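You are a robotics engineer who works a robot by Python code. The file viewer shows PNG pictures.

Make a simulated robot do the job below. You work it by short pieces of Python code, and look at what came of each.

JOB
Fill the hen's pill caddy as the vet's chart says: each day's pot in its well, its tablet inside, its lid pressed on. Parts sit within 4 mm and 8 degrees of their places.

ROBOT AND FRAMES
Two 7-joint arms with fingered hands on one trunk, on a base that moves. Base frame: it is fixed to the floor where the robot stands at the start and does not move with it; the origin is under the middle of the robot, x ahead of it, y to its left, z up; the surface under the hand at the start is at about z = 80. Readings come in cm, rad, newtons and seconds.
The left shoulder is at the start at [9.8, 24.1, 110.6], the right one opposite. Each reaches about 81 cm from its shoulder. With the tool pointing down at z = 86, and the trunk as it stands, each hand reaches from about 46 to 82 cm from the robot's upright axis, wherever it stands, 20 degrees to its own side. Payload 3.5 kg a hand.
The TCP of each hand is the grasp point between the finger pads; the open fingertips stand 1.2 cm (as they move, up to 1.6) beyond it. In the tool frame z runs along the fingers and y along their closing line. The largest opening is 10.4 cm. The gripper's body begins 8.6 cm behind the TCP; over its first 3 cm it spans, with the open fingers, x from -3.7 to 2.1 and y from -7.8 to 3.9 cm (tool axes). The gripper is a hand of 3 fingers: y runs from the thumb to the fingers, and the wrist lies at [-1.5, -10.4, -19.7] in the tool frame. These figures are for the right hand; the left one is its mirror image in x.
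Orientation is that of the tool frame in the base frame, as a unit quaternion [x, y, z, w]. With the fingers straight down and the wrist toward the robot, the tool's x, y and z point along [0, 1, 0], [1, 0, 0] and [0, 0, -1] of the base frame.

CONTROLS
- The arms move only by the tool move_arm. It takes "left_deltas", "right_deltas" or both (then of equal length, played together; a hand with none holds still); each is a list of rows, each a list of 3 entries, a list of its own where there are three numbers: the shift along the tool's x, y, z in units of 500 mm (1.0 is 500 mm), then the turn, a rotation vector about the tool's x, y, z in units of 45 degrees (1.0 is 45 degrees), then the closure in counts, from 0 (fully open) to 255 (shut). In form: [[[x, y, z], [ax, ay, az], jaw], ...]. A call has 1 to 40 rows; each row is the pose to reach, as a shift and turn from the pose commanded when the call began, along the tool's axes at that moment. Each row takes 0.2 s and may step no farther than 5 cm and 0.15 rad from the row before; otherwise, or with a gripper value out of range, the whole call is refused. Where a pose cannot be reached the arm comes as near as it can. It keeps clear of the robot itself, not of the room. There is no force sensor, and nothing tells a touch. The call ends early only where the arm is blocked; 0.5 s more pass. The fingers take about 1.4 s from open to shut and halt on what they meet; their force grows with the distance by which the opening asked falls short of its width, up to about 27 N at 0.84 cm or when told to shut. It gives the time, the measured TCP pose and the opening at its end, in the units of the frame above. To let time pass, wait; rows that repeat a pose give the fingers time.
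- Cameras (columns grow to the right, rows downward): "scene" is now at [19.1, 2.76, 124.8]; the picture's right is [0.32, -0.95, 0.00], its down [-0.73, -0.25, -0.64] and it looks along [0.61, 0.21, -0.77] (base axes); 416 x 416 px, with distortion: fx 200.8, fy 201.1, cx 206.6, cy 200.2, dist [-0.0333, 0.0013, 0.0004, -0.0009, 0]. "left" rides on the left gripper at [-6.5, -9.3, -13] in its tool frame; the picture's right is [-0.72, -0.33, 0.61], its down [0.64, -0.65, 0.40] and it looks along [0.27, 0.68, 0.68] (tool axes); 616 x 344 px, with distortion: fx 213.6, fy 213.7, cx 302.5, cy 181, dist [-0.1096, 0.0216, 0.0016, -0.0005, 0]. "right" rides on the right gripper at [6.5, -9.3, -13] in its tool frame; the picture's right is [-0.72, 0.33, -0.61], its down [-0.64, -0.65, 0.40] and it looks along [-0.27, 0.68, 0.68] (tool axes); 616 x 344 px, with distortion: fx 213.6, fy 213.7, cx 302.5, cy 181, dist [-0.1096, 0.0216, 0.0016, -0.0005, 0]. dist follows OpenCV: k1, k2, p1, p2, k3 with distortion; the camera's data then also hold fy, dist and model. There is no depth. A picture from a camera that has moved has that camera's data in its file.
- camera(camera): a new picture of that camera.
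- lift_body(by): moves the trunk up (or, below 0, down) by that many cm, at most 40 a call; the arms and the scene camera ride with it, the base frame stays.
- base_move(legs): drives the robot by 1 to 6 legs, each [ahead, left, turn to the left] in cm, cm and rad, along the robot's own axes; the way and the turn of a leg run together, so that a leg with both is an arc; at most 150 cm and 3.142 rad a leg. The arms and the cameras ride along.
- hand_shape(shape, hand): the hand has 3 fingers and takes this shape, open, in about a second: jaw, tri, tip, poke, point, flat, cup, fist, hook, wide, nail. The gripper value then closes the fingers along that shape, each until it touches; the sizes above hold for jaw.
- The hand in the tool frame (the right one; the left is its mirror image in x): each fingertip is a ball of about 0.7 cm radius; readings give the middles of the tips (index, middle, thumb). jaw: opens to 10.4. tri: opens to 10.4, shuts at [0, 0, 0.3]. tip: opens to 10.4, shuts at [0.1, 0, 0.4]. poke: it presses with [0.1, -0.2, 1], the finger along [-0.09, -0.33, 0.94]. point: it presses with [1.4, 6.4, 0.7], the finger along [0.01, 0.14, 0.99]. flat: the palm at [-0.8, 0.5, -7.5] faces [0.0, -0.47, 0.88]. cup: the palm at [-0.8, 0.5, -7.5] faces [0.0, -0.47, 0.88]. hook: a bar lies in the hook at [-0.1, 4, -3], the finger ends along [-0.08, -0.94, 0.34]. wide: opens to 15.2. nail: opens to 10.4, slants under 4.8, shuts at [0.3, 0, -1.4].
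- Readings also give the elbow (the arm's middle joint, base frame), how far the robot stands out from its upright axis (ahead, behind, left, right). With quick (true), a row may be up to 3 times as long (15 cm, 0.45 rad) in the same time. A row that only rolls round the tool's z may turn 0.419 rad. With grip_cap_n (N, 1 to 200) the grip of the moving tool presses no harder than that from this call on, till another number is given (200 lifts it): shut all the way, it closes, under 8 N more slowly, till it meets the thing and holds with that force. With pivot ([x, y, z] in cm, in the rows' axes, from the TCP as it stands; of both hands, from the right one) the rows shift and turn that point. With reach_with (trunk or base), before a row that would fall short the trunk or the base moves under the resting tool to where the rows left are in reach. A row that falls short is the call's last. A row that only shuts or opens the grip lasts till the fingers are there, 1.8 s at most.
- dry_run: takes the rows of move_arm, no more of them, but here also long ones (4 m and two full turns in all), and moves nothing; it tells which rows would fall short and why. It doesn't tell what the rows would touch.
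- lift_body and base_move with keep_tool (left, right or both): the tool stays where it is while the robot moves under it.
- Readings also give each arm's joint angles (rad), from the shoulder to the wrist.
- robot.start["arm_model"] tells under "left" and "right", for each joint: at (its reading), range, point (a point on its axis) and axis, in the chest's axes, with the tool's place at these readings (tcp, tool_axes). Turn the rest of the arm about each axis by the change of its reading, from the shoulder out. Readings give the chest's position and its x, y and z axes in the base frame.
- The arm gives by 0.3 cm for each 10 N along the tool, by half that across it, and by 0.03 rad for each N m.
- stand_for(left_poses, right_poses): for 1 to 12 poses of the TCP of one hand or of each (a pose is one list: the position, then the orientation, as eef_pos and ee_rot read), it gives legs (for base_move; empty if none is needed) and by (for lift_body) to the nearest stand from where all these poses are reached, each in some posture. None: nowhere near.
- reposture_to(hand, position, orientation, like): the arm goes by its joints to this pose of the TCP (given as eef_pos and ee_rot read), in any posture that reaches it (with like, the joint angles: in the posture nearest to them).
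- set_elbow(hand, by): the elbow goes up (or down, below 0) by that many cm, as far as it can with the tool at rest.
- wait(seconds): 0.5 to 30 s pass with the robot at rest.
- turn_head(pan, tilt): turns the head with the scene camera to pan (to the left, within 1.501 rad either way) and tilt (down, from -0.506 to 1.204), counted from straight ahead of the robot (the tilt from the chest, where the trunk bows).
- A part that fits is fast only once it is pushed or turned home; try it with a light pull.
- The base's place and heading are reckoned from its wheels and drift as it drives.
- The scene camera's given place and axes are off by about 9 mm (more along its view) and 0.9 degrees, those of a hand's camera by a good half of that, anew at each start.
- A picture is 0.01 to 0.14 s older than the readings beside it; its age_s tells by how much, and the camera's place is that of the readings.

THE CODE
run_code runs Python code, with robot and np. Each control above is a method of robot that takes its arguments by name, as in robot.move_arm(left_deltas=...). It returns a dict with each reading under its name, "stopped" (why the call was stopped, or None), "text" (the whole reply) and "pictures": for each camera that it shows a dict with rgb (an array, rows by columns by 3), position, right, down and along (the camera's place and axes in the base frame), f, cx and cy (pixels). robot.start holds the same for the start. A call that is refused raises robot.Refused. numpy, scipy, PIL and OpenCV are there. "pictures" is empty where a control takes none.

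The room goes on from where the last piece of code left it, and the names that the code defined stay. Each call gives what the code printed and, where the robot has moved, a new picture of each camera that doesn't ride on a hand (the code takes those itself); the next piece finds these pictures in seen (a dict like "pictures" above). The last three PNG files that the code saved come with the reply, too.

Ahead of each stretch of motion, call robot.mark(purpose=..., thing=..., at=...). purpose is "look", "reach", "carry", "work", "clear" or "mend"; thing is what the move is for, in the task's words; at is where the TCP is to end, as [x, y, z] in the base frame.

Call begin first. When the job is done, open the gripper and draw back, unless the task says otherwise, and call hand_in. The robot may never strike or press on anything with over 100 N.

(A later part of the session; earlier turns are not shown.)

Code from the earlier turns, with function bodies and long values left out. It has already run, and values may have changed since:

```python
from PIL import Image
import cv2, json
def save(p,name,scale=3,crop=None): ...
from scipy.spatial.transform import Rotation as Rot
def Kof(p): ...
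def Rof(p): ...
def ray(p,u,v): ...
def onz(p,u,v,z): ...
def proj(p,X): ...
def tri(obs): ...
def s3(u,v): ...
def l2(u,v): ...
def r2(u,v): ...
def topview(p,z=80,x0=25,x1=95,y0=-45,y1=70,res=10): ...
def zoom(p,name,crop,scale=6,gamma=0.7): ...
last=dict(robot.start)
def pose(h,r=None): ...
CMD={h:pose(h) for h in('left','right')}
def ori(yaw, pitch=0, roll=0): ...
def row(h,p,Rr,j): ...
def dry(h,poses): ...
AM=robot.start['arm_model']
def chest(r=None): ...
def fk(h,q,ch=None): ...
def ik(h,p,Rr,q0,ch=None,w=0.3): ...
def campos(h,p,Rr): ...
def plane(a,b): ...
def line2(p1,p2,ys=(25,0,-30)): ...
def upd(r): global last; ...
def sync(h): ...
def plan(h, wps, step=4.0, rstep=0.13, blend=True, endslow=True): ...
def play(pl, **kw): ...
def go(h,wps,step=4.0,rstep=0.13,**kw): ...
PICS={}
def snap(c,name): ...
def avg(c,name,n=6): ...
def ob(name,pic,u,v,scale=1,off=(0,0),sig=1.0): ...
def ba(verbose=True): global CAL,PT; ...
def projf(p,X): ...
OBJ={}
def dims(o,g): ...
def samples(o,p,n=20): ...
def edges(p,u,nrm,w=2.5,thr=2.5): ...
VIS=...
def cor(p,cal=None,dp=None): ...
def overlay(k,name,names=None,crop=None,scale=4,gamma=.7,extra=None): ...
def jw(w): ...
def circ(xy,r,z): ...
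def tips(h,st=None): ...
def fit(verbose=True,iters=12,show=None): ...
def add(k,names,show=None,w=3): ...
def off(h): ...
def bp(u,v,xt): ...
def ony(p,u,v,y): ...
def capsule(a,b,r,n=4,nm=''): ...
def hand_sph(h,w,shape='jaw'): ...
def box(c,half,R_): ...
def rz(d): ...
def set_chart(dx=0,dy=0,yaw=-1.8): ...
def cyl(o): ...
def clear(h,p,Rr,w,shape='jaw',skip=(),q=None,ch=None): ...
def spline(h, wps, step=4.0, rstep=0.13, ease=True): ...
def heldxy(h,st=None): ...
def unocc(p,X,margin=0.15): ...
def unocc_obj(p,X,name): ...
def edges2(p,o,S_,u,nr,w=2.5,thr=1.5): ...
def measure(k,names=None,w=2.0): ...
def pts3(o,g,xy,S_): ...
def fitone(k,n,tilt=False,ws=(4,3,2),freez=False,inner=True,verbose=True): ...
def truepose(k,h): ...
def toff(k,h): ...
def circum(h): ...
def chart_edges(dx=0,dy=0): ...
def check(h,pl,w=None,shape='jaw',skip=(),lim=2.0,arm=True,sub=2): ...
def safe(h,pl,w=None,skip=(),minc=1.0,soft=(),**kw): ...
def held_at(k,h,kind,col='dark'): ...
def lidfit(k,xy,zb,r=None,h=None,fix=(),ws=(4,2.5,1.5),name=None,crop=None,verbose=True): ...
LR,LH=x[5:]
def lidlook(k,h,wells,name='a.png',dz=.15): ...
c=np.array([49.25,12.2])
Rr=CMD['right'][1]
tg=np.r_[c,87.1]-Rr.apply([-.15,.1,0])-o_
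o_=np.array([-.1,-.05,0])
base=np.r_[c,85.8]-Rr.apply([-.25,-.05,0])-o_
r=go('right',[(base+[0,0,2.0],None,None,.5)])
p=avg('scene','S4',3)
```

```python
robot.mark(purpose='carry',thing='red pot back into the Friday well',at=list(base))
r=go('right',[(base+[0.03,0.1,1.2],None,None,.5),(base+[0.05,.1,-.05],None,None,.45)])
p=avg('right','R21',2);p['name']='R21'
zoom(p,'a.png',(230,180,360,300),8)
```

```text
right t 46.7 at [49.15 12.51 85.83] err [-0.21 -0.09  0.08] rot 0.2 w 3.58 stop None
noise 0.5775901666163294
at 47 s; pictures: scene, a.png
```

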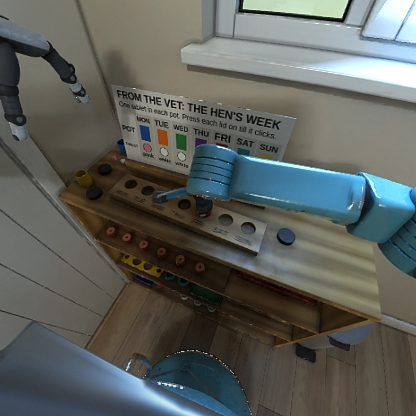

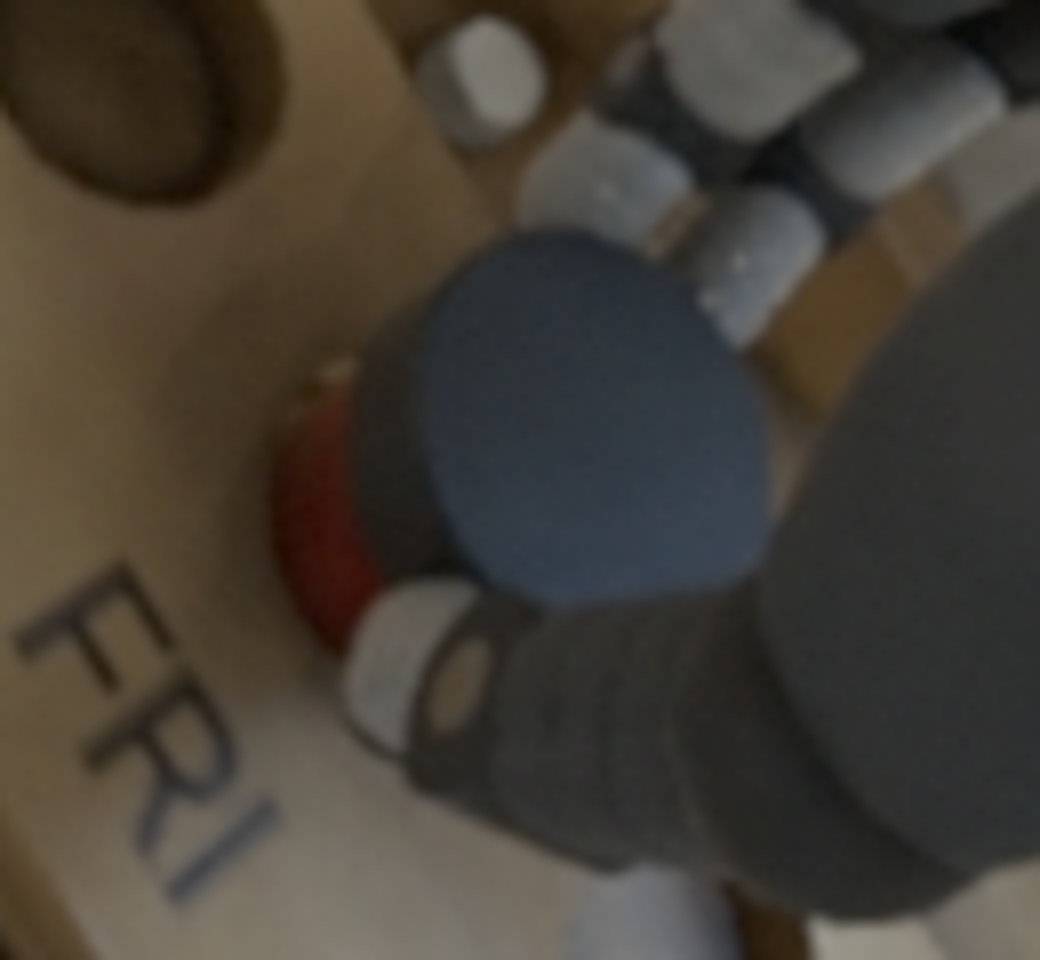

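```python
OBJ['potF']['lid']=True
OBJ['lidFri']=dict(kind='lid',xy=OBJ['fri']['xy'].copy(),dz=4.62)
def P7(p,Rr): return list(map(float,p))+list(map(float,Rr.as_quat()))
Lp=[P7([62.3,20,101],ori(-2,-5)),P7([59,-25,103],ori(-2,-5)),P7([68.5,4,83],ori(-70)),P7([69.8,-.7,81.2],ori(-80,0,25)),P7([70,38,83],ori(-60)),P7([66.7,49,83],ori(15)),P7([48.7,51,83],ori(25)),P7([45.8,45.5,81.2],ori(15)),P7([48.3,0,84],ori(-30))]
r=robot.stand_for(left_poses=Lp);print(r['text'])
c0,C0=chest()
for sh in([10,-5,0],[10,-3,0],[8,-5,0]):
    ch=(c0+sh,C0);print(sh)
    for x in Lp:
        q,e=ik('left',np.array(x[:3]),Rot.from_quat(x[3:]),np.array(last['left_joint angles']),ch);print('  ',x[:3],round(e,2),q,fk('left',q,ch)[2][3])
print(ori(-80,0,25).apply([0,0,-1]))
print('base front',onz(cor(PICS['S0']),590/3,1050/3,20),onz(cor(PICS['S0']),590/3,1050/3,30),'shelf foot',onz(cor(PICS['S0']),828/3,1040/3,0),onz(cor(PICS['S0']),388/3,848/3,0))
```

```text
legs: [[7.5, 0.0, 0.0], [0.0, 0.0, -0.524]]
by: 10.0
[10, -5, 0]
   [62.3, 20.0, 101.0] 0.0 [ 1.42  0.84 -0.7   2.02  1.09 -1.87  0.81] [ 40.66  40.15 104.9 ]
   [59.0, -25.0, 103.0] 0.46 [ 2.17 -0.4  -1.54  1.04  1.38 -1.55  1.41] [ 44.47   4.58 120.45]
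   [68.5, 4.0, 83.0] 0.01 [ 1.18  0.43 -0.83  1.43  1.26 -1.31 -0.52] [43.99 29.78 96.  ]
   [69.8, -0.7, 81.2] 0.01 [ 1.18  0.45 -1.08  1.62  0.96 -1.01 -0.55] [43.71 29.9  95.63]
   [70.0, 38.0, 83.0] 0.03 [ 1.19  0.79 -0.48  0.86  1.46 -1.52 -1.23] [ 39.42  39.56 100.24]
   [66.7, 49.0, 83.0] 0.01 [ 0.83  1.23 -0.57  1.46  1.05 -1.    0.4 ] [ 28.25  46.97 102.61]
   [48.7, 51.0, 83.0] 0.02 [ 1.2   1.92 -1.44  2.03  0.98 -0.63  0.96] [ 13.54  48.32 115.16]
   [45.8, 45.5, 81.2] 0.02 [ 1.28  1.98 -1.6   2.21  0.82 -0.56  0.97] [ 11.48  47.82 115.11]
   [48.3, 0.0, 84.0] 0.01 [ 1.03  0.54 -1.16  2.46  0.52 -1.7   0.98] [40.27 32.25 92.69]
[10, -3, 0]
   [62.3, 20.0, 101.0] 0.0 [ 1.45  0.78 -0.73  2.02  1.08 -1.89  0.86] [ 41.81  40.97 104.96]
   [59.0, -25.0, 103.0] 2.02 [ 2.18 -0.4  -1.56  1.05  1.4  -1.5   1.43] [ 44.33   6.57 120.78]
   [68.5, 4.0, 83.0] 0.01 [ 1.2   0.39 -0.86  1.42  1.24 -1.3  -0.49] [44.54 30.58 96.1 ]
   [69.8, -0.7, 81.2] 0.01 [ 1.2   0.4  -1.11  1.6   0.93 -1.01 -0.51] [44.4  30.47 95.78]
   [70.0, 38.0, 83.0] 0.02 [ 1.15  0.79 -0.48  0.96  1.46 -1.5  -1.16] [38.97 41.6  99.47]
   [66.7, 49.0, 83.0] 0.01 [ 0.83  1.23 -0.58  1.53  1.01 -1.02  0.48] [ 28.27  48.93 102.49]
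   [48.7, 51.0, 83.0] 0.02 [ 1.2   1.92 -1.43  2.1   0.9  -0.67  1.05] [ 13.64  50.35 115.12]
   [45.8, 45.5, 81.2] 0.02 [ 1.27  1.97 -1.59  2.28  0.73 -0.61  1.07] [ 11.85  49.93 115.05]
   [48.3, 0.0, 84.0] 0.01 [ 1.07  0.47 -1.21  2.42  0.51 -1.73  1.02] [41.47 32.22 92.72]
[8, -5, 0]
   [62.3, 20.0, 101.0] 0.0 [ 1.45  0.8  -0.72  1.93  1.06 -1.84  0.77] [ 39.44  39.41 105.09]
   [59.0, -25.0, 103.0] 0.84 [ 2.15 -0.4  -1.55  0.98  1.37 -1.51  1.35] [ 42.6    4.57 120.12]
   [68.5, 4.0, 83.0] 0.01 [ 1.22  0.39 -0.83  1.31  1.26 -1.31 -0.59] [42.93 28.44 96.69]
   [69.8, -0.7, 81.2] 0.01 [ 1.2   0.41 -1.06  1.52  0.99 -1.   -0.62] [42.36 28.8  95.94]
   [70.0, 38.0, 83.0] 0.05 [ 1.31  0.71 -0.52  0.65  1.42 -1.52 -1.33] [ 39.94  37.69 101.92]
   [66.7, 49.0, 83.0] 0.01 [ 0.91  1.15 -0.58  1.36  1.02 -1.03  0.34] [ 28.32  45.91 101.54]
   [48.7, 51.0, 83.0] 0.01 [ 1.13  1.86 -1.35  1.99  0.99 -0.65  0.96] [ 13.35  48.71 114.75]
   [45.8, 45.5, 81.2] 0.02 [ 1.2   1.92 -1.51  2.17  0.83 -0.57  0.99] [ 11.49  48.34 114.99]
   [48.3, 0.0, 84.0] 0.01 [ 1.04  0.54 -1.13  2.4   0.55 -1.66  0.94] [38.51 32.36 93.05]
[-0.42 -0.07  0.91]
base front [23.03  5.76 20.  ] [22.68  5.35 30.  ] shelf foot [ 38.52 -31.4    0.  ] [40.83 57.13  0.  ]
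at 47 s; pictures: scene
```

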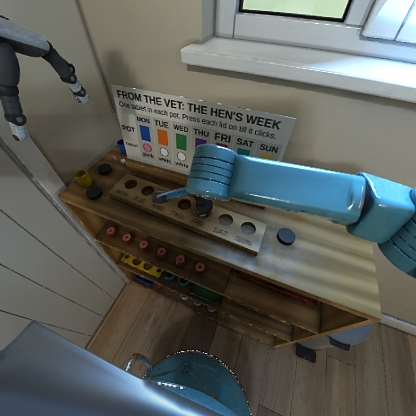

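```python
Rp=[P7([67.5,-9.6,81.2],ori(30)),P7([66.2,-17,81.2],ori(30)),P7([50.4,-9.4,81.2],ori(0)),P7([48.3,0.2,86],ori(20)),P7([48.8,6.2,86],ori(25)),P7([49.8,18.2,86],ori(35))]
Lp+= [P7([51.3,36,86],ori(0)),P7([50.4,-9.4,81.2],ori(-40))]
def chs(dx,dy,yaw): return (rz(yaw).apply(c0)+[dx,dy,0],rz(yaw).as_matrix()@C0)
for cand in[(10,-3,-12),(9,-3,-18),(10,-2,-20),(11,-4,-10)]:
    ch=chs(*cand);print(cand)
    for h,PP in(('left',Lp),('right',Rp)):
        rg=np.array(AM[h]['range'])
        for x in PP:
            q,e=ik(h,np.array(x[:3]),Rot.from_quat(x[3:]),np.array([1.4,.7,-1.1,1.8,.9,-1.4,.8]),ch);m=np.minimum(q-rg[:,0],rg[:,1]-q)
            print('  ',h[0],x[:3],round(e,2),'margin',round(m.min(),2),'j',m.argmin()+1,fk(h,q,ch)[2][3])
```

```text
(10, -3, -12)
   l [62.3, 20.0, 101.0] 0.0 margin 0.31 j 6 [ 41.04  43.84 109.8 ]
   l [59.0, -25.0, 103.0] 0.01 margin 0.06 j 6 [ 50.26   2.68 112.87]
   l [68.5, 4.0, 83.0] 0.01 margin 0.82 j 4 [47.46 34.68 99.28]
   l [69.8, -0.7, 81.2] 0.01 margin 0.66 j 4 [ 48.99  33.55 101.08]
   l [70.0, 38.0, 83.0] 0.02 margin 0.7 j 6 [ 38.34  44.25 102.73]
   l [66.7, 49.0, 83.0] 0.01 margin 0.63 j 6 [30.95 41.78 92.35]
   l [48.7, 51.0, 83.0] 0.01 margin 0.3 j 2 [ 13.67  46.37 115.31]
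   l [45.8, 45.5, 81.2] 0.01 margin 0.23 j 2 [ 11.75  45.43 115.94]
   l [48.3, 0.0, 84.0] 2.43 margin 0.0 j 4 [47.88 31.25 96.18]
   l [51.3, 36.0, 86.0] 0.01 margin 0.08 j 4 [ 16.58  47.28 115.61]
   l [50.4, -9.4, 81.2] 0.01 margin 0.22 j 4 [49.4  25.07 94.65]
   r [67.5, -9.6, 81.2] 0.0 margin 0.59 j 2 [ 40.97 -37.26  98.7 ]
   r [66.2, -17.0, 81.2] 0.0 margin 0.81 j 2 [ 38.12 -43.19  98.52]
   r [50.4, -9.4, 81.2] 0.01 margin 0.18 j 6 [ 37.79 -37.84  93.6 ]
   r [48.3, 0.2, 86.0] 0.01 margin 0.25 j 6 [ 41.6  -31.38  97.36]
   r [48.8, 6.2, 86.0] 0.01 margin 0.24 j 2 [ 42.13 -26.51  98.36]
   r [49.8, 18.2, 86.0] 2.35 margin 0.0 j 2 [ 42.62 -19.82 103.55]
(9, -3, -18)
   l [62.3, 20.0, 101.0] 0.01 margin 0.27 j 4 [ 39.64  43.71 111.25]
   l [59.0, -25.0, 103.0] 0.01 margin 0.0 j 6 [ 52.22   2.35 112.25]
   l [68.5, 4.0, 83.0] 0.01 margin 0.76 j 4 [ 47.72  35.11 100.73]
   l [69.8, -0.7, 81.2] 0.01 margin 0.59 j 4 [ 49.37  33.65 102.04]
   l [70.0, 38.0, 83.0] 0.02 margin 0.61 j 5 [ 39.01  43.96 108.64]
   l [66.7, 49.0, 83.0] 0.01 margin 0.56 j 6 [32.63 38.65 90.76]
   l [48.7, 51.0, 83.0] 0.01 margin 0.17 j 2 [ 13.99  44.36 115.53]
   l [45.8, 45.5, 81.2] 0.01 margin 0.11 j 2 [ 12.4   43.33 116.92]
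   l [48.3, 0.0, 84.0] 4.02 margin 0.0 j 4 [49.06 30.67 97.21]
   l [51.3, 36.0, 86.0] 0.01 margin 0.1 j 4 [ 16.11  45.   116.38]
   l [50.4, -9.4, 81.2] 0.01 margin 0.15 j 4 [50.41 24.92 95.1 ]
   r [67.5, -9.6, 81.2] 0.01 margin 0.39 j 2 [ 38.35 -34.76  99.45]
   r [66.2, -17.0, 81.2] 0.01 margin 0.61 j 2 [ 36.03 -40.88  98.86]
   r [50.4, -9.4, 81.2] 0.01 margin 0.26 j 6 [ 34.81 -37.62  94.33]
   r [48.3, 0.2, 86.0] 0.0 margin 0.3 j 2 [ 38.24 -31.72  98.09]
   r [48.8, 6.2, 86.0] 0.0 margin 0.13 j 2 [ 38.74 -26.76  99.1 ]
   r [49.8, 18.2, 86.0] 5.13 margin 0.0 j 2 [ 39.41 -23.05 102.58]
(10, -2, -20)
   l [62.3, 20.0, 101.0] 0.01 margin 0.21 j 4 [ 40.56  44.48 111.72]
   l [59.0, -25.0, 103.0] 0.01 margin 0.0 j 6 [ 53.72   2.53 113.03]
   l [68.5, 4.0, 83.0] 0.01 margin 0.68 j 4 [ 49.1   36.33 101.65]
   l [69.8, -0.7, 81.2] 0.01 margin 0.53 j 4 [ 50.96  34.31 102.31]
   l [70.0, 38.0, 83.0] 0.02 margin 0.53 j 5 [ 39.28  45.09 110.27]
   l [66.7, 49.0, 83.0] 0.01 margin 0.63 j 2 [ 30.42  47.24 113.52]
   l [48.7, 51.0, 83.0] 0.01 margin 0.08 j 2 [ 14.19  44.04 115.81]
   l [45.8, 45.5, 81.2] 0.01 margin 0.02 j 2 [ 12.71  42.91 117.34]
   l [48.3, 0.0, 84.0] 4.92 margin 0.0 j 4 [51.39 29.08 96.47]
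   l [51.3, 36.0, 86.0] 0.01 margin 0.05 j 4 [ 16.25  44.73 116.89]
   l [50.4, -9.4, 81.2] 0.01 margin 0.12 j 4 [52.18 24.3  94.74]
   r [67.5, -9.6, 81.2] 0.01 margin 0.39 j 2 [ 38.21 -34.59  99.32]
   r [66.2, -17.0, 81.2] 0.01 margin 0.6 j 2 [ 35.78 -40.55  98.77]
   r [50.4, -9.4, 81.2] 0.01 margin 0.27 j 6 [ 34.48 -37.52  94.18]
   r [48.3, 0.2, 86.0] 0.01 margin 0.3 j 2 [ 38.16 -31.67  97.93]
   r [48.8, 6.2, 86.0] 0.0 margin 0.13 j 2 [ 38.8  -26.71  98.9 ]
   r [49.8, 18.2, 86.0] 5.15 margin 0.0 j 2 [ 39.51 -23.03 101.98]
(11, -4, -10)
   l [62.3, 20.0, 101.0] 0.0 margin 0.3 j 4 [ 40.79  43.64 109.71]
   l [59.0, -25.0, 103.0] 0.01 margin 0.05 j 6 [ 50.79   2.64 112.76]
   l [68.5, 4.0, 83.0] 0.01 margin 0.81 j 4 [47.35 34.55 99.12]
   l [69.8, -0.7, 81.2] 0.01 margin 0.65 j 4 [ 48.9   33.51 100.97]
   l [70.0, 38.0, 83.0] 0.02 margin 0.67 j 6 [ 38.42  43.67 102.22]
   l [66.7, 49.0, 83.0] 0.01 margin 0.65 j 6 [30.74 41.79 92.87]
   l [48.7, 51.0, 83.0] 0.01 margin 0.33 j 2 [ 13.74  45.79 115.37]
   l [45.8, 45.5, 81.2] 0.01 margin 0.25 j 4 [ 11.86  44.82 116.14]
   l [48.3, 0.0, 84.0] 2.85 margin 0.0 j 4 [47.83 31.05 95.98]
   l [51.3, 36.0, 86.0] 0.01 margin 0.09 j 4 [ 16.33  46.64 115.6 ]
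   l [50.4, -9.4, 81.2] 0.01 margin 0.2 j 4 [49.38 25.02 94.43]
   r [67.5, -9.6, 81.2] 0.0 margin 0.64 j 2 [ 42.57 -38.51  98.39]
   r [66.2, -17.0, 81.2] 0.0 margin 0.83 j 4 [ 39.59 -44.54  98.34]
   r [50.4, -9.4, 81.2] 0.01 margin 0.12 j 6 [ 39.68 -37.8   93.14]
   r [48.3, 0.2, 86.0] 0.01 margin 0.2 j 6 [ 43.44 -31.04  97.07]
   r [48.8, 6.2, 86.0] 0.01 margin 0.23 j 2 [ 43.81 -26.26  98.14]
   r [49.8, 18.2, 86.0] 2.27 margin 0.0 j 2 [ 44.15 -19.67 103.42]
at 47 s; pictures: none, as the robot has not moved
```

```python
BM=(9.,-4.,-7.)
ch=chs(*BM)
for x in [P7([59,-24,103],ori(-3,-3)),P7([59,-24,100.5],ori(-3,-3)),P7([62.3,20,101],ori(-2,-5)),P7([48.3,0,84],ori(-70)),P7([70,38,83],ori(-60))]:
    rg=np.array(AM['left']['range']);q,e=ik('left',np.array(x[:3]),Rot.from_quat(x[3:]),np.array([1.4,.7,-1.1,1.8,.9,-1.4,.8]),ch);m=np.minimum(q-rg[:,0],rg[:,1]-q);print(x[:3],round(e,2),m)
def before(p,Rr): return rz(-BM[2]).apply(np.array(p)-[BM[0],BM[1],0]),rz(-BM[2])*Rr
pl_,Rl_=before([58.5,20.3,110],ori(-2,0));pr_,Rr_=before([44,-37,93],ori(35));print(pl_,pr_)
print(dry('left',[(pl_,Rl_)]));print(dry('right',[(pr_,Rr_)]))
sync('left')
plL=spline('left',[(pl_,Rl_,jw(3.2))],step=2.2);check('left',plL,lim=6)
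plR=spline('right',[(CMD['right'][0]+[0,0,4],None,jw(5.6)),([46,-10,93],Rr_),(pr_,Rr_,jw(5.6))]);check('right',plR,5.6,lim=3)
```

```text
[59.0, -24.0, 103.0] 0.01 [1.13 0.11 1.41 1.17 2.03 0.12 1.66]
[59.0, -24.0, 100.5] 0.01 [1.19 0.12 1.38 1.21 2.06 0.14 1.64]
[62.3, 20.0, 101.0] 0.0 [1.41 1.45 1.67 0.42 1.63 0.29 2.08]
[48.3, 0.0, 84.0] 0.0 [1.75 1.28 1.33 0.13 1.83 0.88 2.66]
[70.0, 38.0, 83.0] 0.02 [1.9  1.43 2.03 0.96 1.2  0.58 1.81]
[ 46.17  30.15 110.  ] [ 38.76 -28.49  93.  ]
every row is in reach
left fingertips at the last pose, as now bent (base frame): [[52.0, 30.0, 109.8], [52.0, 31.7, 109.7], [40.3, 29.6, 109.9]]
every row is in reach
right fingertips at the last pose, as now bent (base frame): [[40.0, -26.5, 92.6], [41.3, -27.7, 92.7], [36.6, -30.3, 92.7]]
left 5 rows; ikerr 0.0 q [ 1.64  1.03 -0.61  2.14  1.33 -2.01  0.94] {'lwall': (1.4, 'forearm', 0), 'knob': (4.5, 'forearm', 4)}
right 14 rows; ikerr 0.0 q [ 1.67  1.64 -1.37  2.43  1.6  -0.98  0.07] {'lidFri': (0.4, 'thumb', 0), 'potF': (0.9, 'thumb', 0), 'caddy': (2.8, 'thumb', 0)}
at 47 s; pictures: scene
```

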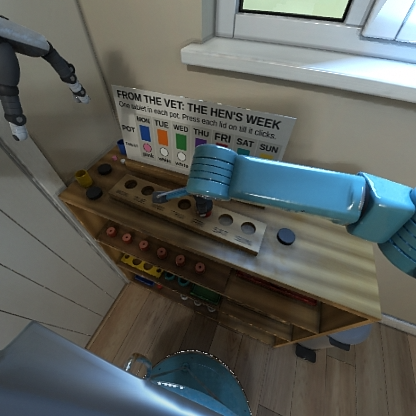

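```python
robot.mark(purpose='clear',thing='red pot with its lid',at=list(pr_))
r=go('right',[(None,None,jw(5.6))])
plR=spline('right',[(CMD['right'][0]+[0,0,4],),([46,-10,93],Rr_),(pr_,Rr_)])
plL=spline('left',[(pl_,Rl_,jw(3.2))],step=.9)
r=play({'right':plR,'left':plL});print(r['left_elbow'],r['stands out'],r['left_joint angles'],r['chest position'])
p=avg('scene','S5',3);p['name']='S5';zoom(p,'a.png',(60,60,360,300),4,1)
p=avg('left','L1',3);p['name']='L1';zoom(p,'b.png',(0,0,616,344),2.3,.8)
```

```text
right t 48.1 at [49.25 12.38 85.66] err [-0.11 -0.22 -0.09] rot 0.0 w 5.51 stop None
right t 51.4 at [ 38.59 -28.59  93.14] err [-0.17 -0.1   0.14] rot 0.3 w 5.49 stop None
left t 51.4 at [ 46.25  30.18 110.01] err [0.08 0.03 0.01] rot 0.3 w 3.2 stop None
[25.59, 49.84, 112.62] [52.2, 24.0, 57.6, 60.9] [1.791, 1.107, -0.812, 2.136, 1.393, -1.899, 0.962] [7.76, -0.05, 111.05]
noise 0.534632712945199
noise 3.1617425420343546
at 51 s; pictures: scene, a.png, b.png
```

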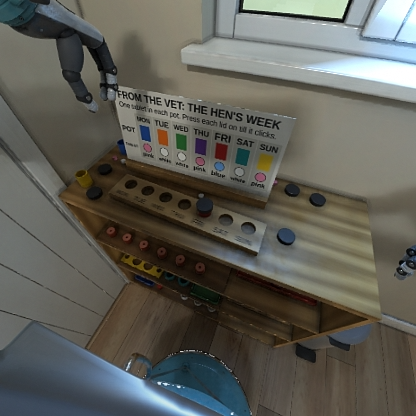

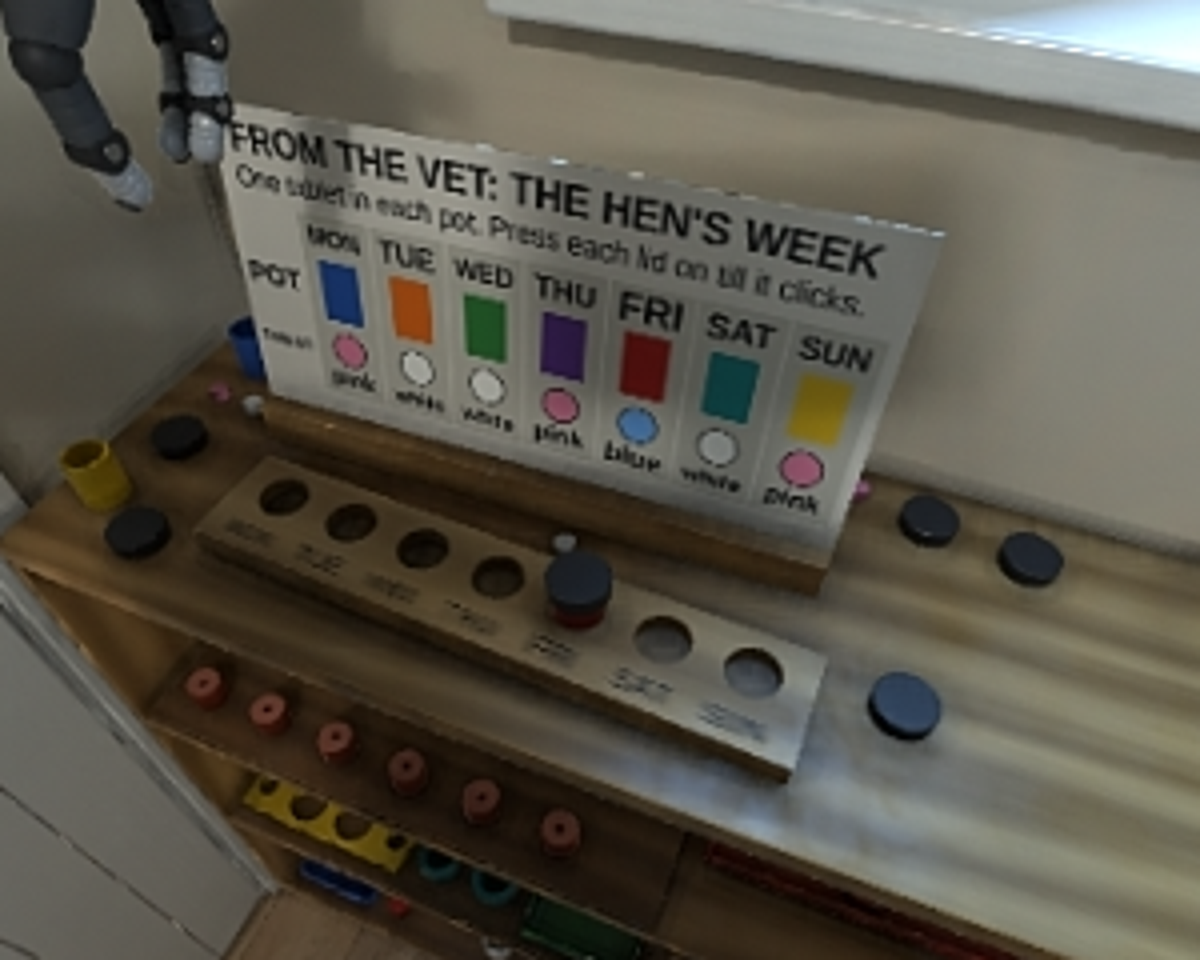

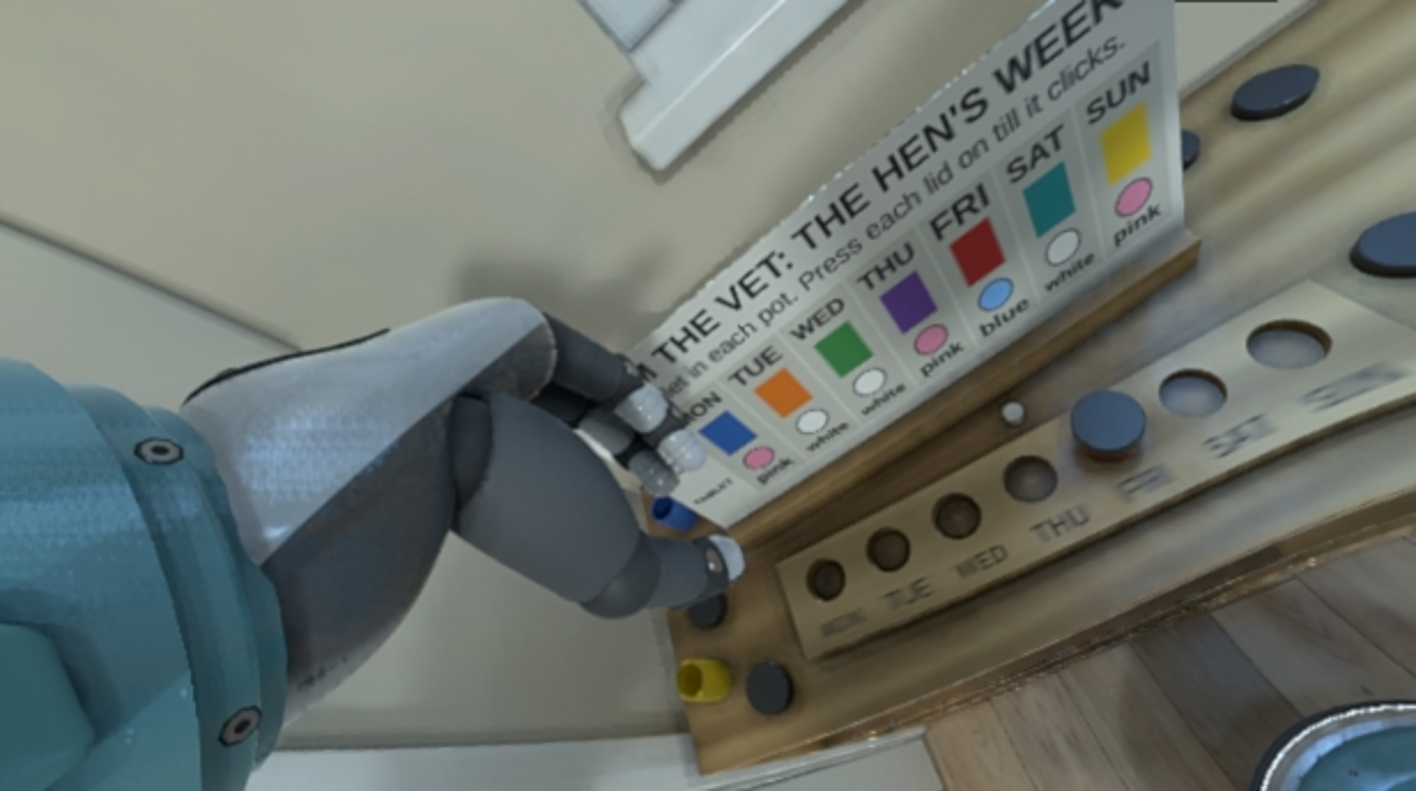

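```python
OBJ['held']['on']=False
add('L1',['mon','tue','wed','thu','sat','sun','lidF','yel','lidD','whiteM'])
add('S5',['mon','tue','wed','thu','sat','sun','lidF','lidE','yel','lidD','lidC','lidA','pinkL'])
robot.mark(purpose='reach',thing="vet's chart, which blocks the pots behind it",at=[62.3,20,101])
r=upd(robot.base_move(legs=[[BM[0],BM[1],float(np.radians(BM[2]))]]));print(r['text'])
sync('left');sync('right')
p=avg('scene','S6',3);p['name']='S6';overlay('S6','a.png',VIS['S5'],crop=(20,60,360,340),scale=4)
p=avg('left','L2',3);p['name']='L2';overlay('L2','b.png',VIS['L1'],scale=2)
```

```text
scene [ 1.26 -0.11 -0.42] [-0.03  0.08 -0.9 ]
left [ 0.23  0.02 -0.8 ] [-0.32 -0.08  0.24]
right [-0.21 -0.73  0.44] [-0.13 -0.02  0.13]
{'tab': 80.08, 'lid_r': 2.19, 'lid_h': 1.12, 'pot_r': 1.78, 'pot_ri': 1.44, 'pot_h': 4.13, 'pill_r': 0.74, 'pill_h': 0.99, 'well_r': 1.85, 'cad_h': 2.45}
R14 dp [0.03 0.05 0.05] [ 0.03  0.03 -0.08] med 0.11
R15 dp [ 0.05 -0.02  0.03] [0.08 0.08 0.07] med 0.11
R16 dp [ 0.01 -0.01  0.06] [-0.05  0.06  0.14] med 0.11
R17 dp [0.05 0.02 0.07] [0.07 0.06 0.  ] med 0.12
L1 dp [ 0.04 -0.03  0.02] [-0.05  0.01  0.09] med 0.12
{'mon': [51.22, 36.17], 'tue': [50.72, 30.18], 'wed': [50.22, 24.18], 'thu': [49.73, 18.2], 'sat': [48.73, 6.24], 'sun': [48.24, 0.25], 'lidF': [45.68, 45.86], 'yel': [48.59, 51.63], 'lidD': [66.19, -17.1], 'whiteM': [55.55, 15.63]}
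scene [ 1.3  -0.11 -0.43] [-0.03  0.07 -0.97]
left [ 0.24  0.02 -0.8 ] [-0.31 -0.08  0.24]
right [-0.22 -0.73  0.45] [-0.14 -0.02  0.13]
{'tab': 80.08, 'lid_r': 2.19, 'lid_h': 1.12, 'pot_r': 1.78, 'pot_ri': 1.44, 'pot_h': 4.13, 'pill_r': 0.74, 'pill_h': 0.98, 'well_r': 1.85, 'cad_h': 2.44}
R15 dp [ 0.05 -0.02  0.03] [0.08 0.08 0.07] med 0.11
R16 dp [ 0.01 -0.01  0.06] [-0.05  0.06  0.14] med 0.11
R17 dp [0.05 0.02 0.07] [0.07 0.06 0.01] med 0.12
S5 dp [ 0.02 -0.   -0.01] [-0.01  0.01 -0.09] med 0.12
L1 dp [ 0.04 -0.03  0.03] [-0.04  0.02  0.09] med 0.12
{'mon': [51.23, 36.17], 'tue': [50.73, 30.18], 'wed': [50.23, 24.18], 'thu': [49.74, 18.2], 'sat': [48.74, 6.24], 'sun': [48.25, 0.25], 'lidF': [45.68, 45.85], 'lidE': [55.52, 49.77], 'yel': [48.61, 51.62], 'lidD': [66.19, -17.1], 'lidC': [67.48, -9.61], 'lidA': [50.34, -9.4], 'pinkL': [61.76, 50.35]}
time_s: 53.0
left_eef_pos: [58.08, 20.13, 110.01]
left_ee_rot: [0.719, 0.695, 0.0, -0.001]
left_gripper_width: 3.2
left_shape: jaw
left_fingertips: [[-0.58, 2.25, 0.4], [1.08, 2.29, 0.43], [-0.04, -2.3, 0.28]]
left_joint angles: [1.791, 1.107, -0.812, 2.136, 1.393, -1.899, 0.962]
left_elbow: [39.44, 42.55, 112.49]
right_eef_pos: [43.49, -37.33, 93.1]
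right_ee_rot: [0.461, 0.887, 0.001, -0.001]
right_gripper_width: 5.49
right_shape: jaw
right_fingertips: [[0.72, 3.49, 0.39], [-1.12, 3.52, 0.45], [0.02, -3.6, 0.23]]
right_joint angles: [1.637, 1.651, -1.323, 2.433, 1.614, -0.976, 0.065]
right_elbow: [12.06, -59.72, 111.04]
trunk travel left (down, up): [-20.4, 55.0]
robot x, y, heading: [8.65, -4.46, -0.115]
stands out: [52.2, 24.0, 57.6, 60.9]
chest position: [16.4, -5.36, 110.97]
chest axes: [[0.9693, -0.1159, -0.2169], [0.1187, 0.9929, -0.0002], [0.2154, -0.0255, 0.9762]]
head pan, tilt: [0.33, 0.874]
noise 0.528473405985207
noise 2.3947445008467794
at 53 s; pictures: scene, a.png, b.png
```

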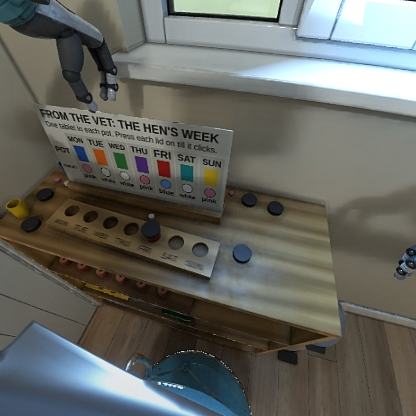

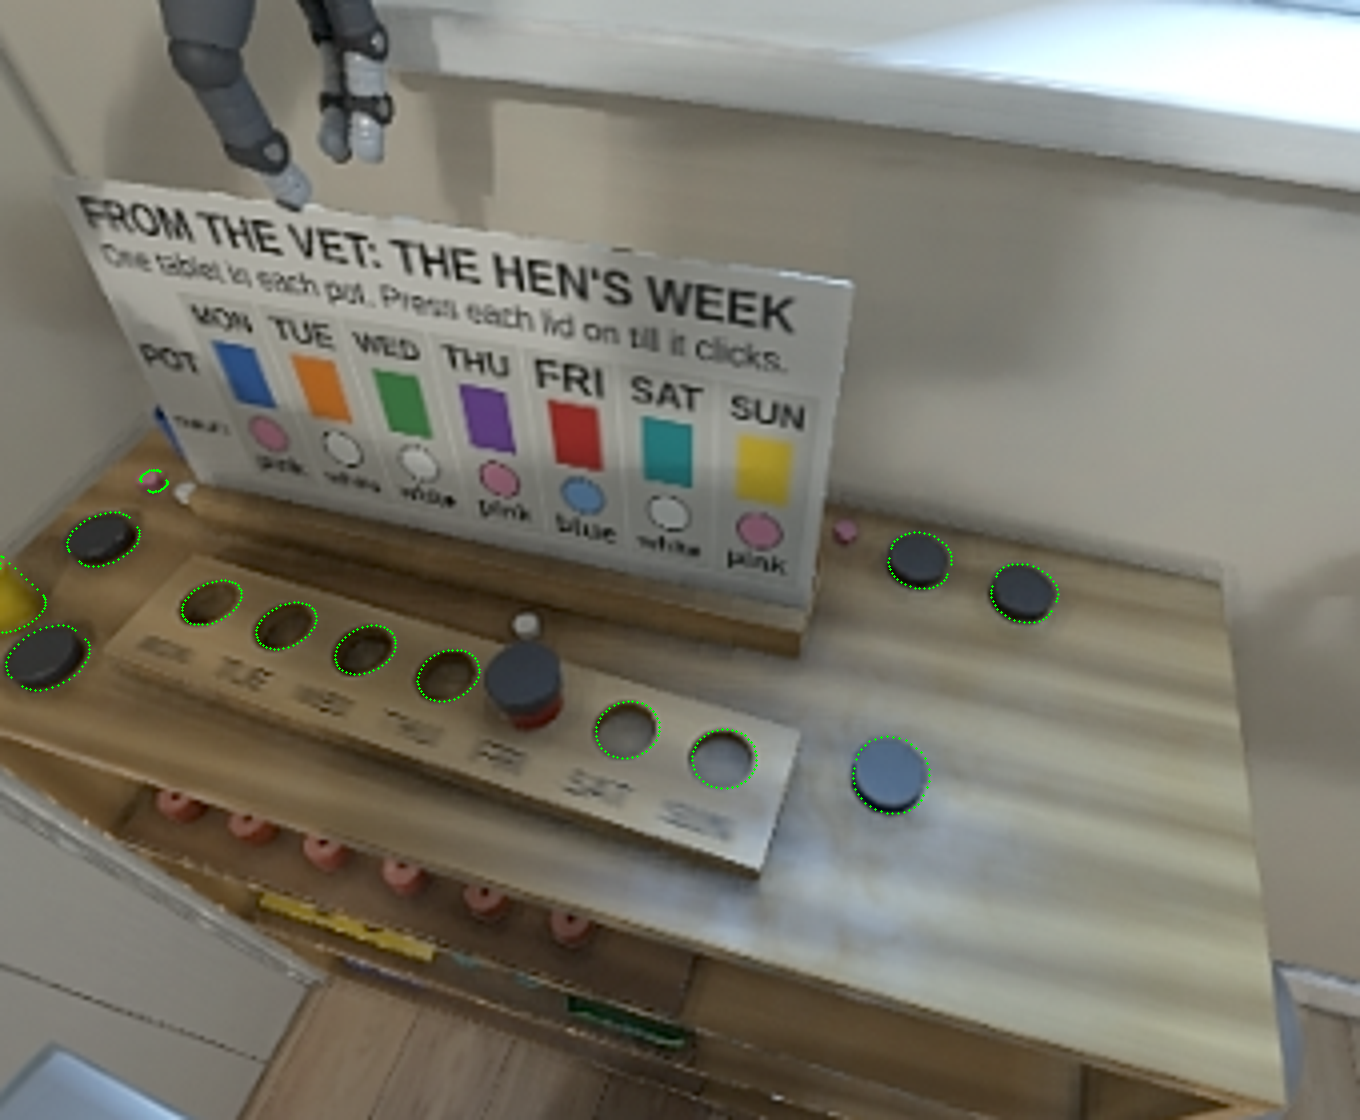

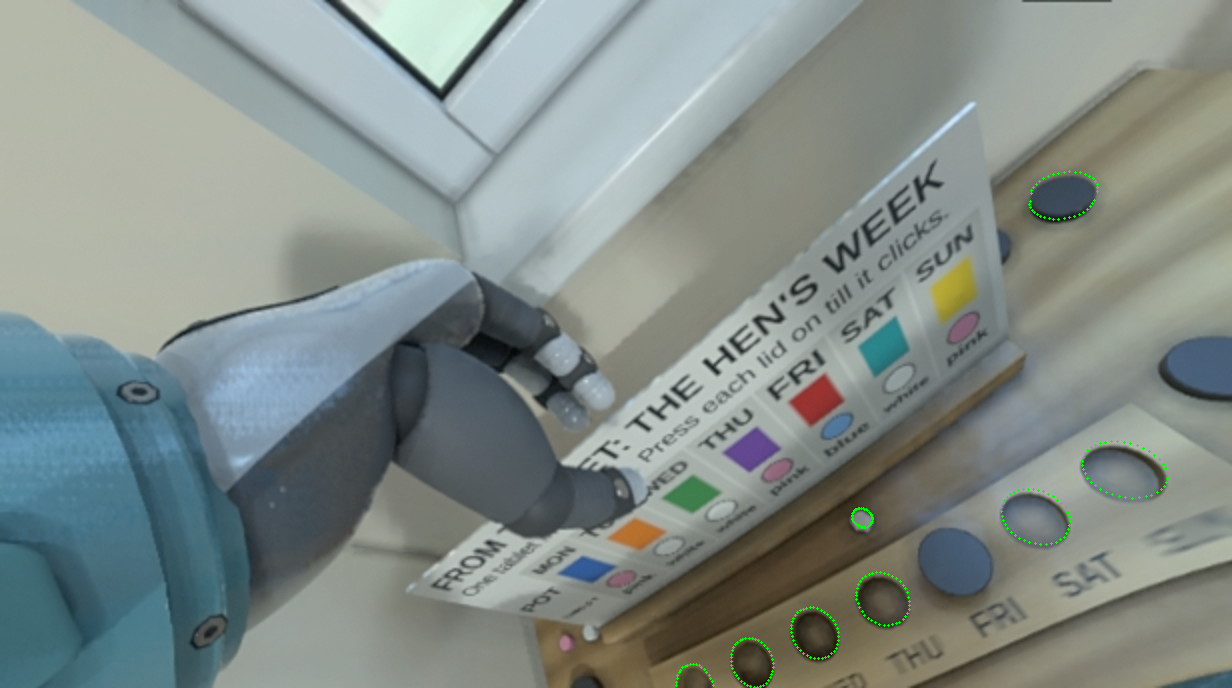

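```python
for k in PICS:
    if k not in('S6','L2'): PICS[k]['dpmul']=1.5
add('S6',['mon','tue','wed','thu','sat','sun','lidF','lidE','yel','lidD','lidC','lidA','pinkL','pink2'])
add('L2',['tue','wed','thu','sat','sun','lidD','lidA','whiteM','pinkL'])
def o3(k,u,v,sc=1,off=(0,0)): return (cor(PICS[k]),(u+.5)/sc-.5+off[0],(v+.5)/sc-.5+off[1])
S6=lambda u,v:o3('S6',u,v,4,(20,60));L2=lambda u,v:o3('L2',u,v,2);S5=lambda u,v:o3('S5',u,v,4,(60,60));L1=lambda u,v:o3('L1',u,v,2.3)
for n,o in dict(TR=[S6(853,283),L2(974,103),S5(944,234)],TL=[S6(57,178),L2(406,591),o3('S0',335,256,3)],BR=[S6(812,606),L2(1009,343),L1(1185,228),S5(830,552)],BL=[S6(193,484),L2(600,627),L1(728,527),S5(272,396)],
  footFR=[S6(800,657),S5(818,593),L2(1023,372),L1(1197,265)],sillB=[S5(490,12),L1(660,170),o3('S0',547,190,3)],sillT=[L1(620,112),o3('S0',544,151,3),o3('L0',528,85,2)],
  recess=[L1(644,77),L2(466,268),o3('S0',608,127,3),o3('L0',535,42,2)],tabBR=[S6(1223,570),L2(1146,68),o3('S0',1100,603,3)]).items(): print(n,*tri(o))
print('tabFR',onz(*S6(1287,1105),80.08))
```

```text
scene [ 1.33 -0.05 -0.34] [ 0.03  0.09 -0.92]
left [ 0.23  0.04 -0.72] [-0.26 -0.07  0.21]
right [-0.27 -0.73  0.49] [-0.15 -0.02  0.14]
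{'tab': 80.02, 'lid_r': 2.19, 'lid_h': 1.13, 'pot_r': 1.78, 'pot_ri': 1.44, 'pot_h': 4.13, 'pill_r': 0.74, 'pill_h': 0.99, 'well_r': 1.85, 'cad_h': 2.45}
R16 dp [ 0.02 -0.02  0.07] [-0.06  0.05  0.16] med 0.11
R17 dp [0.06 0.02 0.08] [0.08 0.05 0.02] med 0.11
S5 dp [-0.02 -0.01 -0.02] [-0.04 -0.03 -0.12] med 0.12
L1 dp [ 0.05 -0.03  0.02] [-0.1   0.02  0.15] med 0.12
S6 dp [0.06 0.   0.  ] [ 0.03  0.05 -0.05] med 0.12
{'mon': [51.25, 36.2], 'tue': [50.74, 30.21], 'wed': [50.25, 24.21], 'thu': [49.75, 18.23], 'sat': [48.74, 6.28], 'sun': [48.25, 0.29], 'lidF': [45.71, 45.88], 'lidE': [55.56, 49.81], 'yel': [48.63, 51.65], 'lidD': [66.18, -17.05], 'lidC': [67.48, -9.56], 'lidA': [50.35, -9.36], 'pinkL': [61.79, 50.35], 'pink2': [69.0, -4.05]}
scene [ 1.33 -0.05 -0.28] [ 0.01  0.08 -0.94]
left [ 0.27 -0.06 -0.74] [-0.24 -0.08  0.23]
right [-0.3  -0.72  0.53] [-0.12 -0.01  0.13]
{'tab': 80.0, 'lid_r': 2.18, 'lid_h': 1.13, 'pot_r': 1.78, 'pot_ri': 1.44, 'pot_h': 4.13, 'pill_r': 0.74, 'pill_h': 0.99, 'well_r': 1.85, 'cad_h': 2.45}
R17 dp [0.06 0.03 0.08] [0.09 0.05 0.02] med 0.11
S5 dp [-0.02 -0.01 -0.02] [-0.04 -0.03 -0.12] med 0.12
L1 dp [0.05 0.07 0.08] [-0.16  0.03  0.13] med 0.11
S6 dp [0.06 0.   0.  ] [ 0.03  0.05 -0.05] med 0.12
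L2 dp [ 0.   -0.1  -0.05] [ 0.06 -0.02  0.02] med 0.12
{'tue': [50.73, 30.2], 'wed': [50.24, 24.21], 'thu': [49.74, 18.23], 'sat': [48.74, 6.29], 'sun': [48.25, 0.31], 'lidD': [66.18, -17.02], 'lidA': [50.35, -9.34], 'whiteM': [55.56, 15.67], 'pinkL': [61.74, 50.32]}
TR [ 62.14  -2.83 104.9 ] [array([-0.2,  0.1]), array([-0. , -0.6]), array([-0. ,  0.2])]
TL [ 63.69  43.29 104.56] [array([-1.2, -0.5]), array([ 1. , -0.9]), array([0.1, 0.2])]
BR [59.03 -2.69 83.38] [array([-1.4,  1.3]), array([-0.1, -2.2]), array([-0.3, -0.6]), array([ 0.2, -0. ])]
BL [60.07 42.89 83.52] [array([ 1.3, -0.2]), array([0. , 0.7]), array([-0. ,  0.7]), array([-0.2, -0.5])]
footFR [57.38 -2.56 80.36] [array([-0.8,  0.2]), array([-0.7,  0.7]), array([ 0. , -2.1]), array([ 0.3, -0.8])]
sillB [ 68.93  25.1  110.  ] [array([-0.1,  0.1]), array([-0. , -0.1]), array([ 0.1, -0. ])]
sillT [ 68.91  24.89 113.6 ] [array([1.2, 6. ]), array([ 0.6, -5.3]), array([2.9, 0.2])]
recess [ 72.86  21.96 113.8 ] [array([-0.5, -2. ]), array([-4. , -4.6]), array([-2. , -1.1]), array([5.4, 4.2])]
tabBR [ 71.05 -31.3   80.69] [array([-0.8,  1.5]), array([ 0.3, -2.4]), array([-0.2, -0.5])]
tabFR [ 37.84 -30.22  80.08]
at 53 s; pictures: none, as the robot has not moved
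```

```python
Rc=ori(-1.7,-6);gp=np.array([62.65,19.95,102.0]);up=-Rc.apply([0,0,1])
pl=spline('left',[(gp+up*5.5+[-.1,0,.3],Rc,jw(3)),(gp,Rc,jw(2.8),2)],step=2.5)
check('left',pl,lim=4)
r=safe('left',pl,soft=['board'],minc=.6);print(r['left_joint angles'],r['left_elbow'],r['chest position'])
p=avg('scene','S7',2);p['name']='S7';zoom(p,'a.png',(60,20,260,200),5,1)
p=avg('left','L3',2);p['name']='L3';overlay('L3','b.png',[],scale=2,extra=tips('left'))
```

```text
left 4 rows; ikerr 0.0 q [ 1.62  1.09 -0.92  2.03  1.26 -1.74  0.89] {'board': (0.7, 'finger', 2), 'sill': (0.9, 'finger', 2)}
left 4 rows; ikerr 0.0 q [ 1.62  1.09 -0.92  2.03  1.26 -1.74  0.89] {'board': (0.7, 'finger', 2), 'sill': (0.9, 'finger', 2)}
left t 54.2 at [ 62.52  19.96 102.05] err [-0.13  0.01  0.05] rot 0.3 w 2.96 stop None
[1.702, 1.119, -1.026, 2.035, 1.292, -1.695, 0.909] [39.58, 42.48, 110.47] [16.41, -5.29, 110.83]
noise 0.3925415279832347
noise 0.7655817414174972
at 54 s; pictures: scene, a.png, b.png
```

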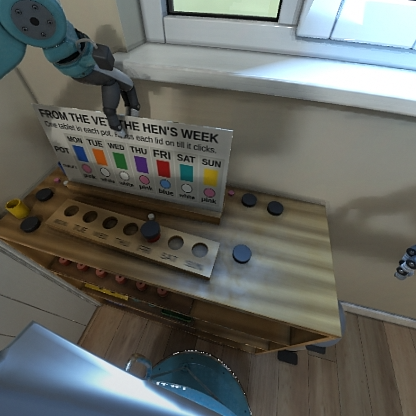

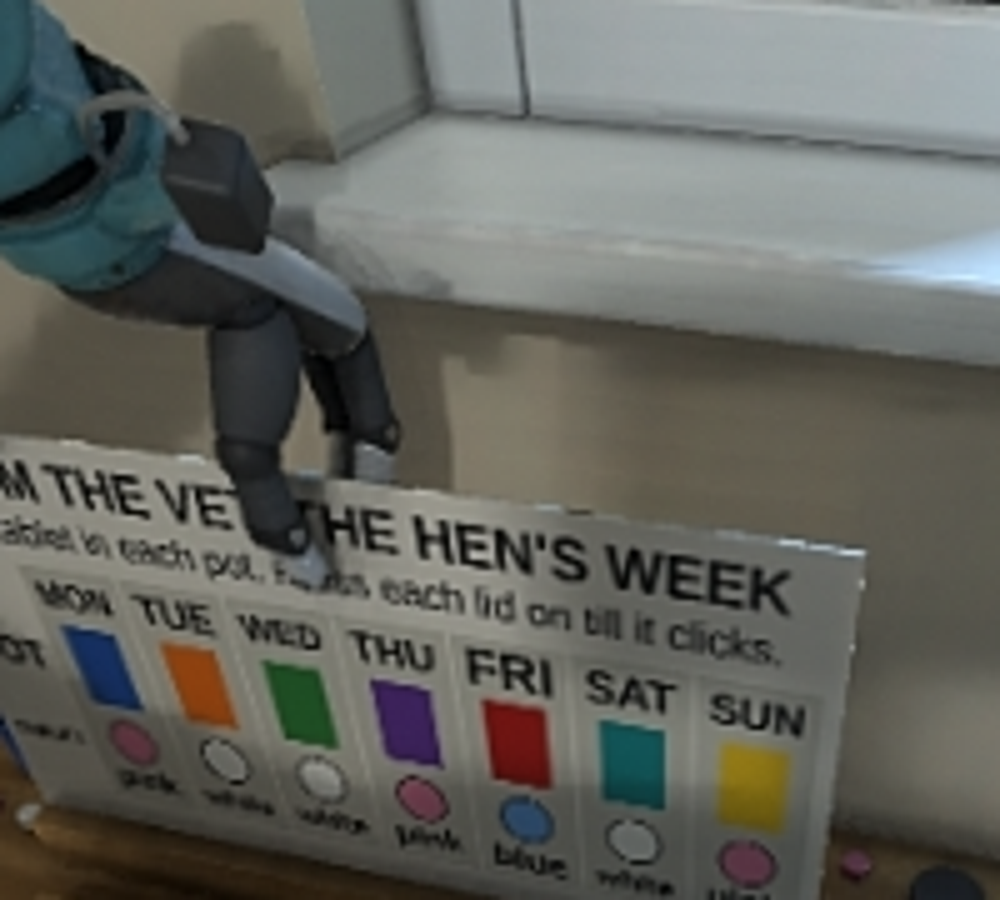

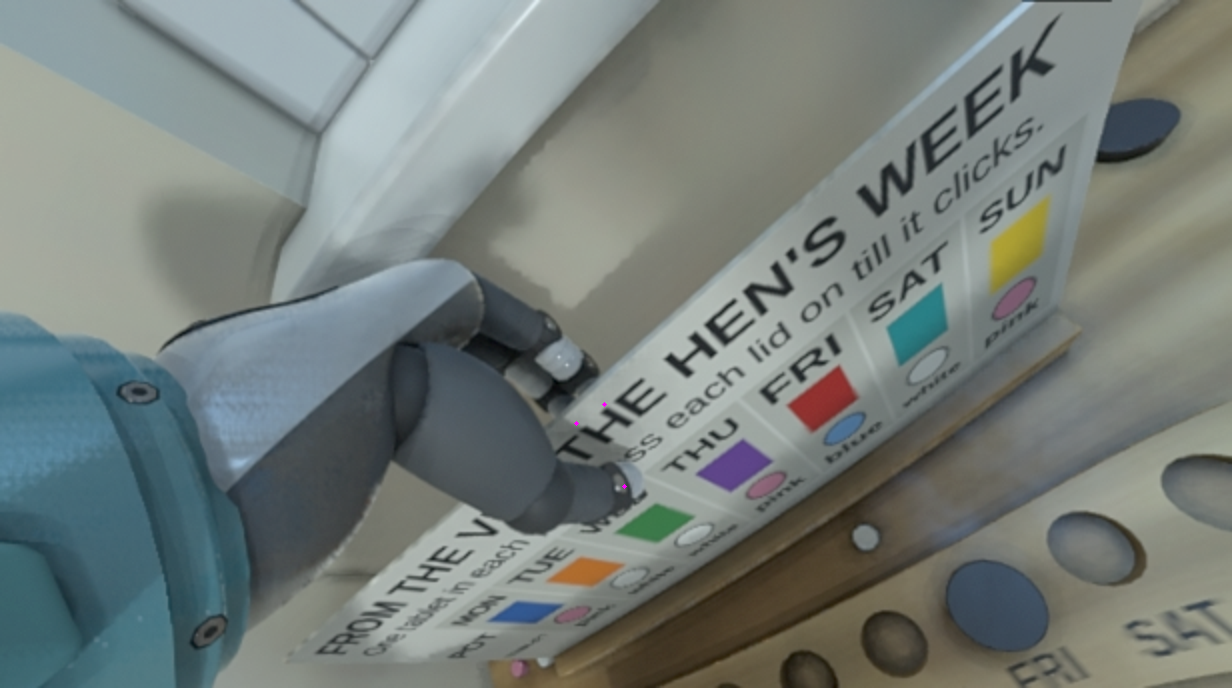

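```python
r=go('left',[(None,None,255)],grip_cap_n=200);print(r['left_fingertips'])
robot.mark(purpose='carry',thing="vet's chart, aside to free the pots behind it",at=[59.2,-24,102])
r=go('left',[(gp+[-.15,0,1.3],None,None,.45)]);print(r['left_fingertips'],r['left_joint angles'])
p=avg('scene','S8',3);p['name']='S8'
a=PICS['S7']['rgb'];b2=p['rgb']
def diffview(a,b2,name,crop,sc=5):
    g0=cv2.cvtColor(a,cv2.COLOR_RGB2GRAY);g1=cv2.cvtColor(b2,cv2.COLOR_RGB2GRAY)
    Image.fromarray(np.dstack([g0,g1,g1])).crop(crop).resize(((crop[2]-crop[0])*sc,(crop[3]-crop[1])*sc),Image.BICUBIC).save(name)
diffview(a,b2,'a.png',(20,70,290,260))
p=avg('left','L4',2);p['name']='L4';diffview(PICS['L3']['rgb'],p['rgb'],'b.png',(130,0,616,344),3)
```

```text
left t 56.1 at [ 62.48  20.01 102.03] err [-0.17  0.06  0.03] rot 0.3 w 0.04 stop None
[[-0.58, 0.34, 0.39], [0.94, 0.38, 0.33], [0.05, -0.86, 0.31]]
left t 57.1 at [ 62.44  19.9  103.36] err [-0.06 -0.05  0.06] rot 0.3 w 0.04 stop None
[[-0.47, 0.16, 0.44], [0.83, 0.43, 0.28], [-0.02, -0.93, 0.24]] [1.731, 1.098, -1.011, 2.016, 1.309, -1.73, 0.906]
noise 0.5281259959696968
noise 3.454519499395953
at 57 s; pictures: scene, a.png, b.png
```

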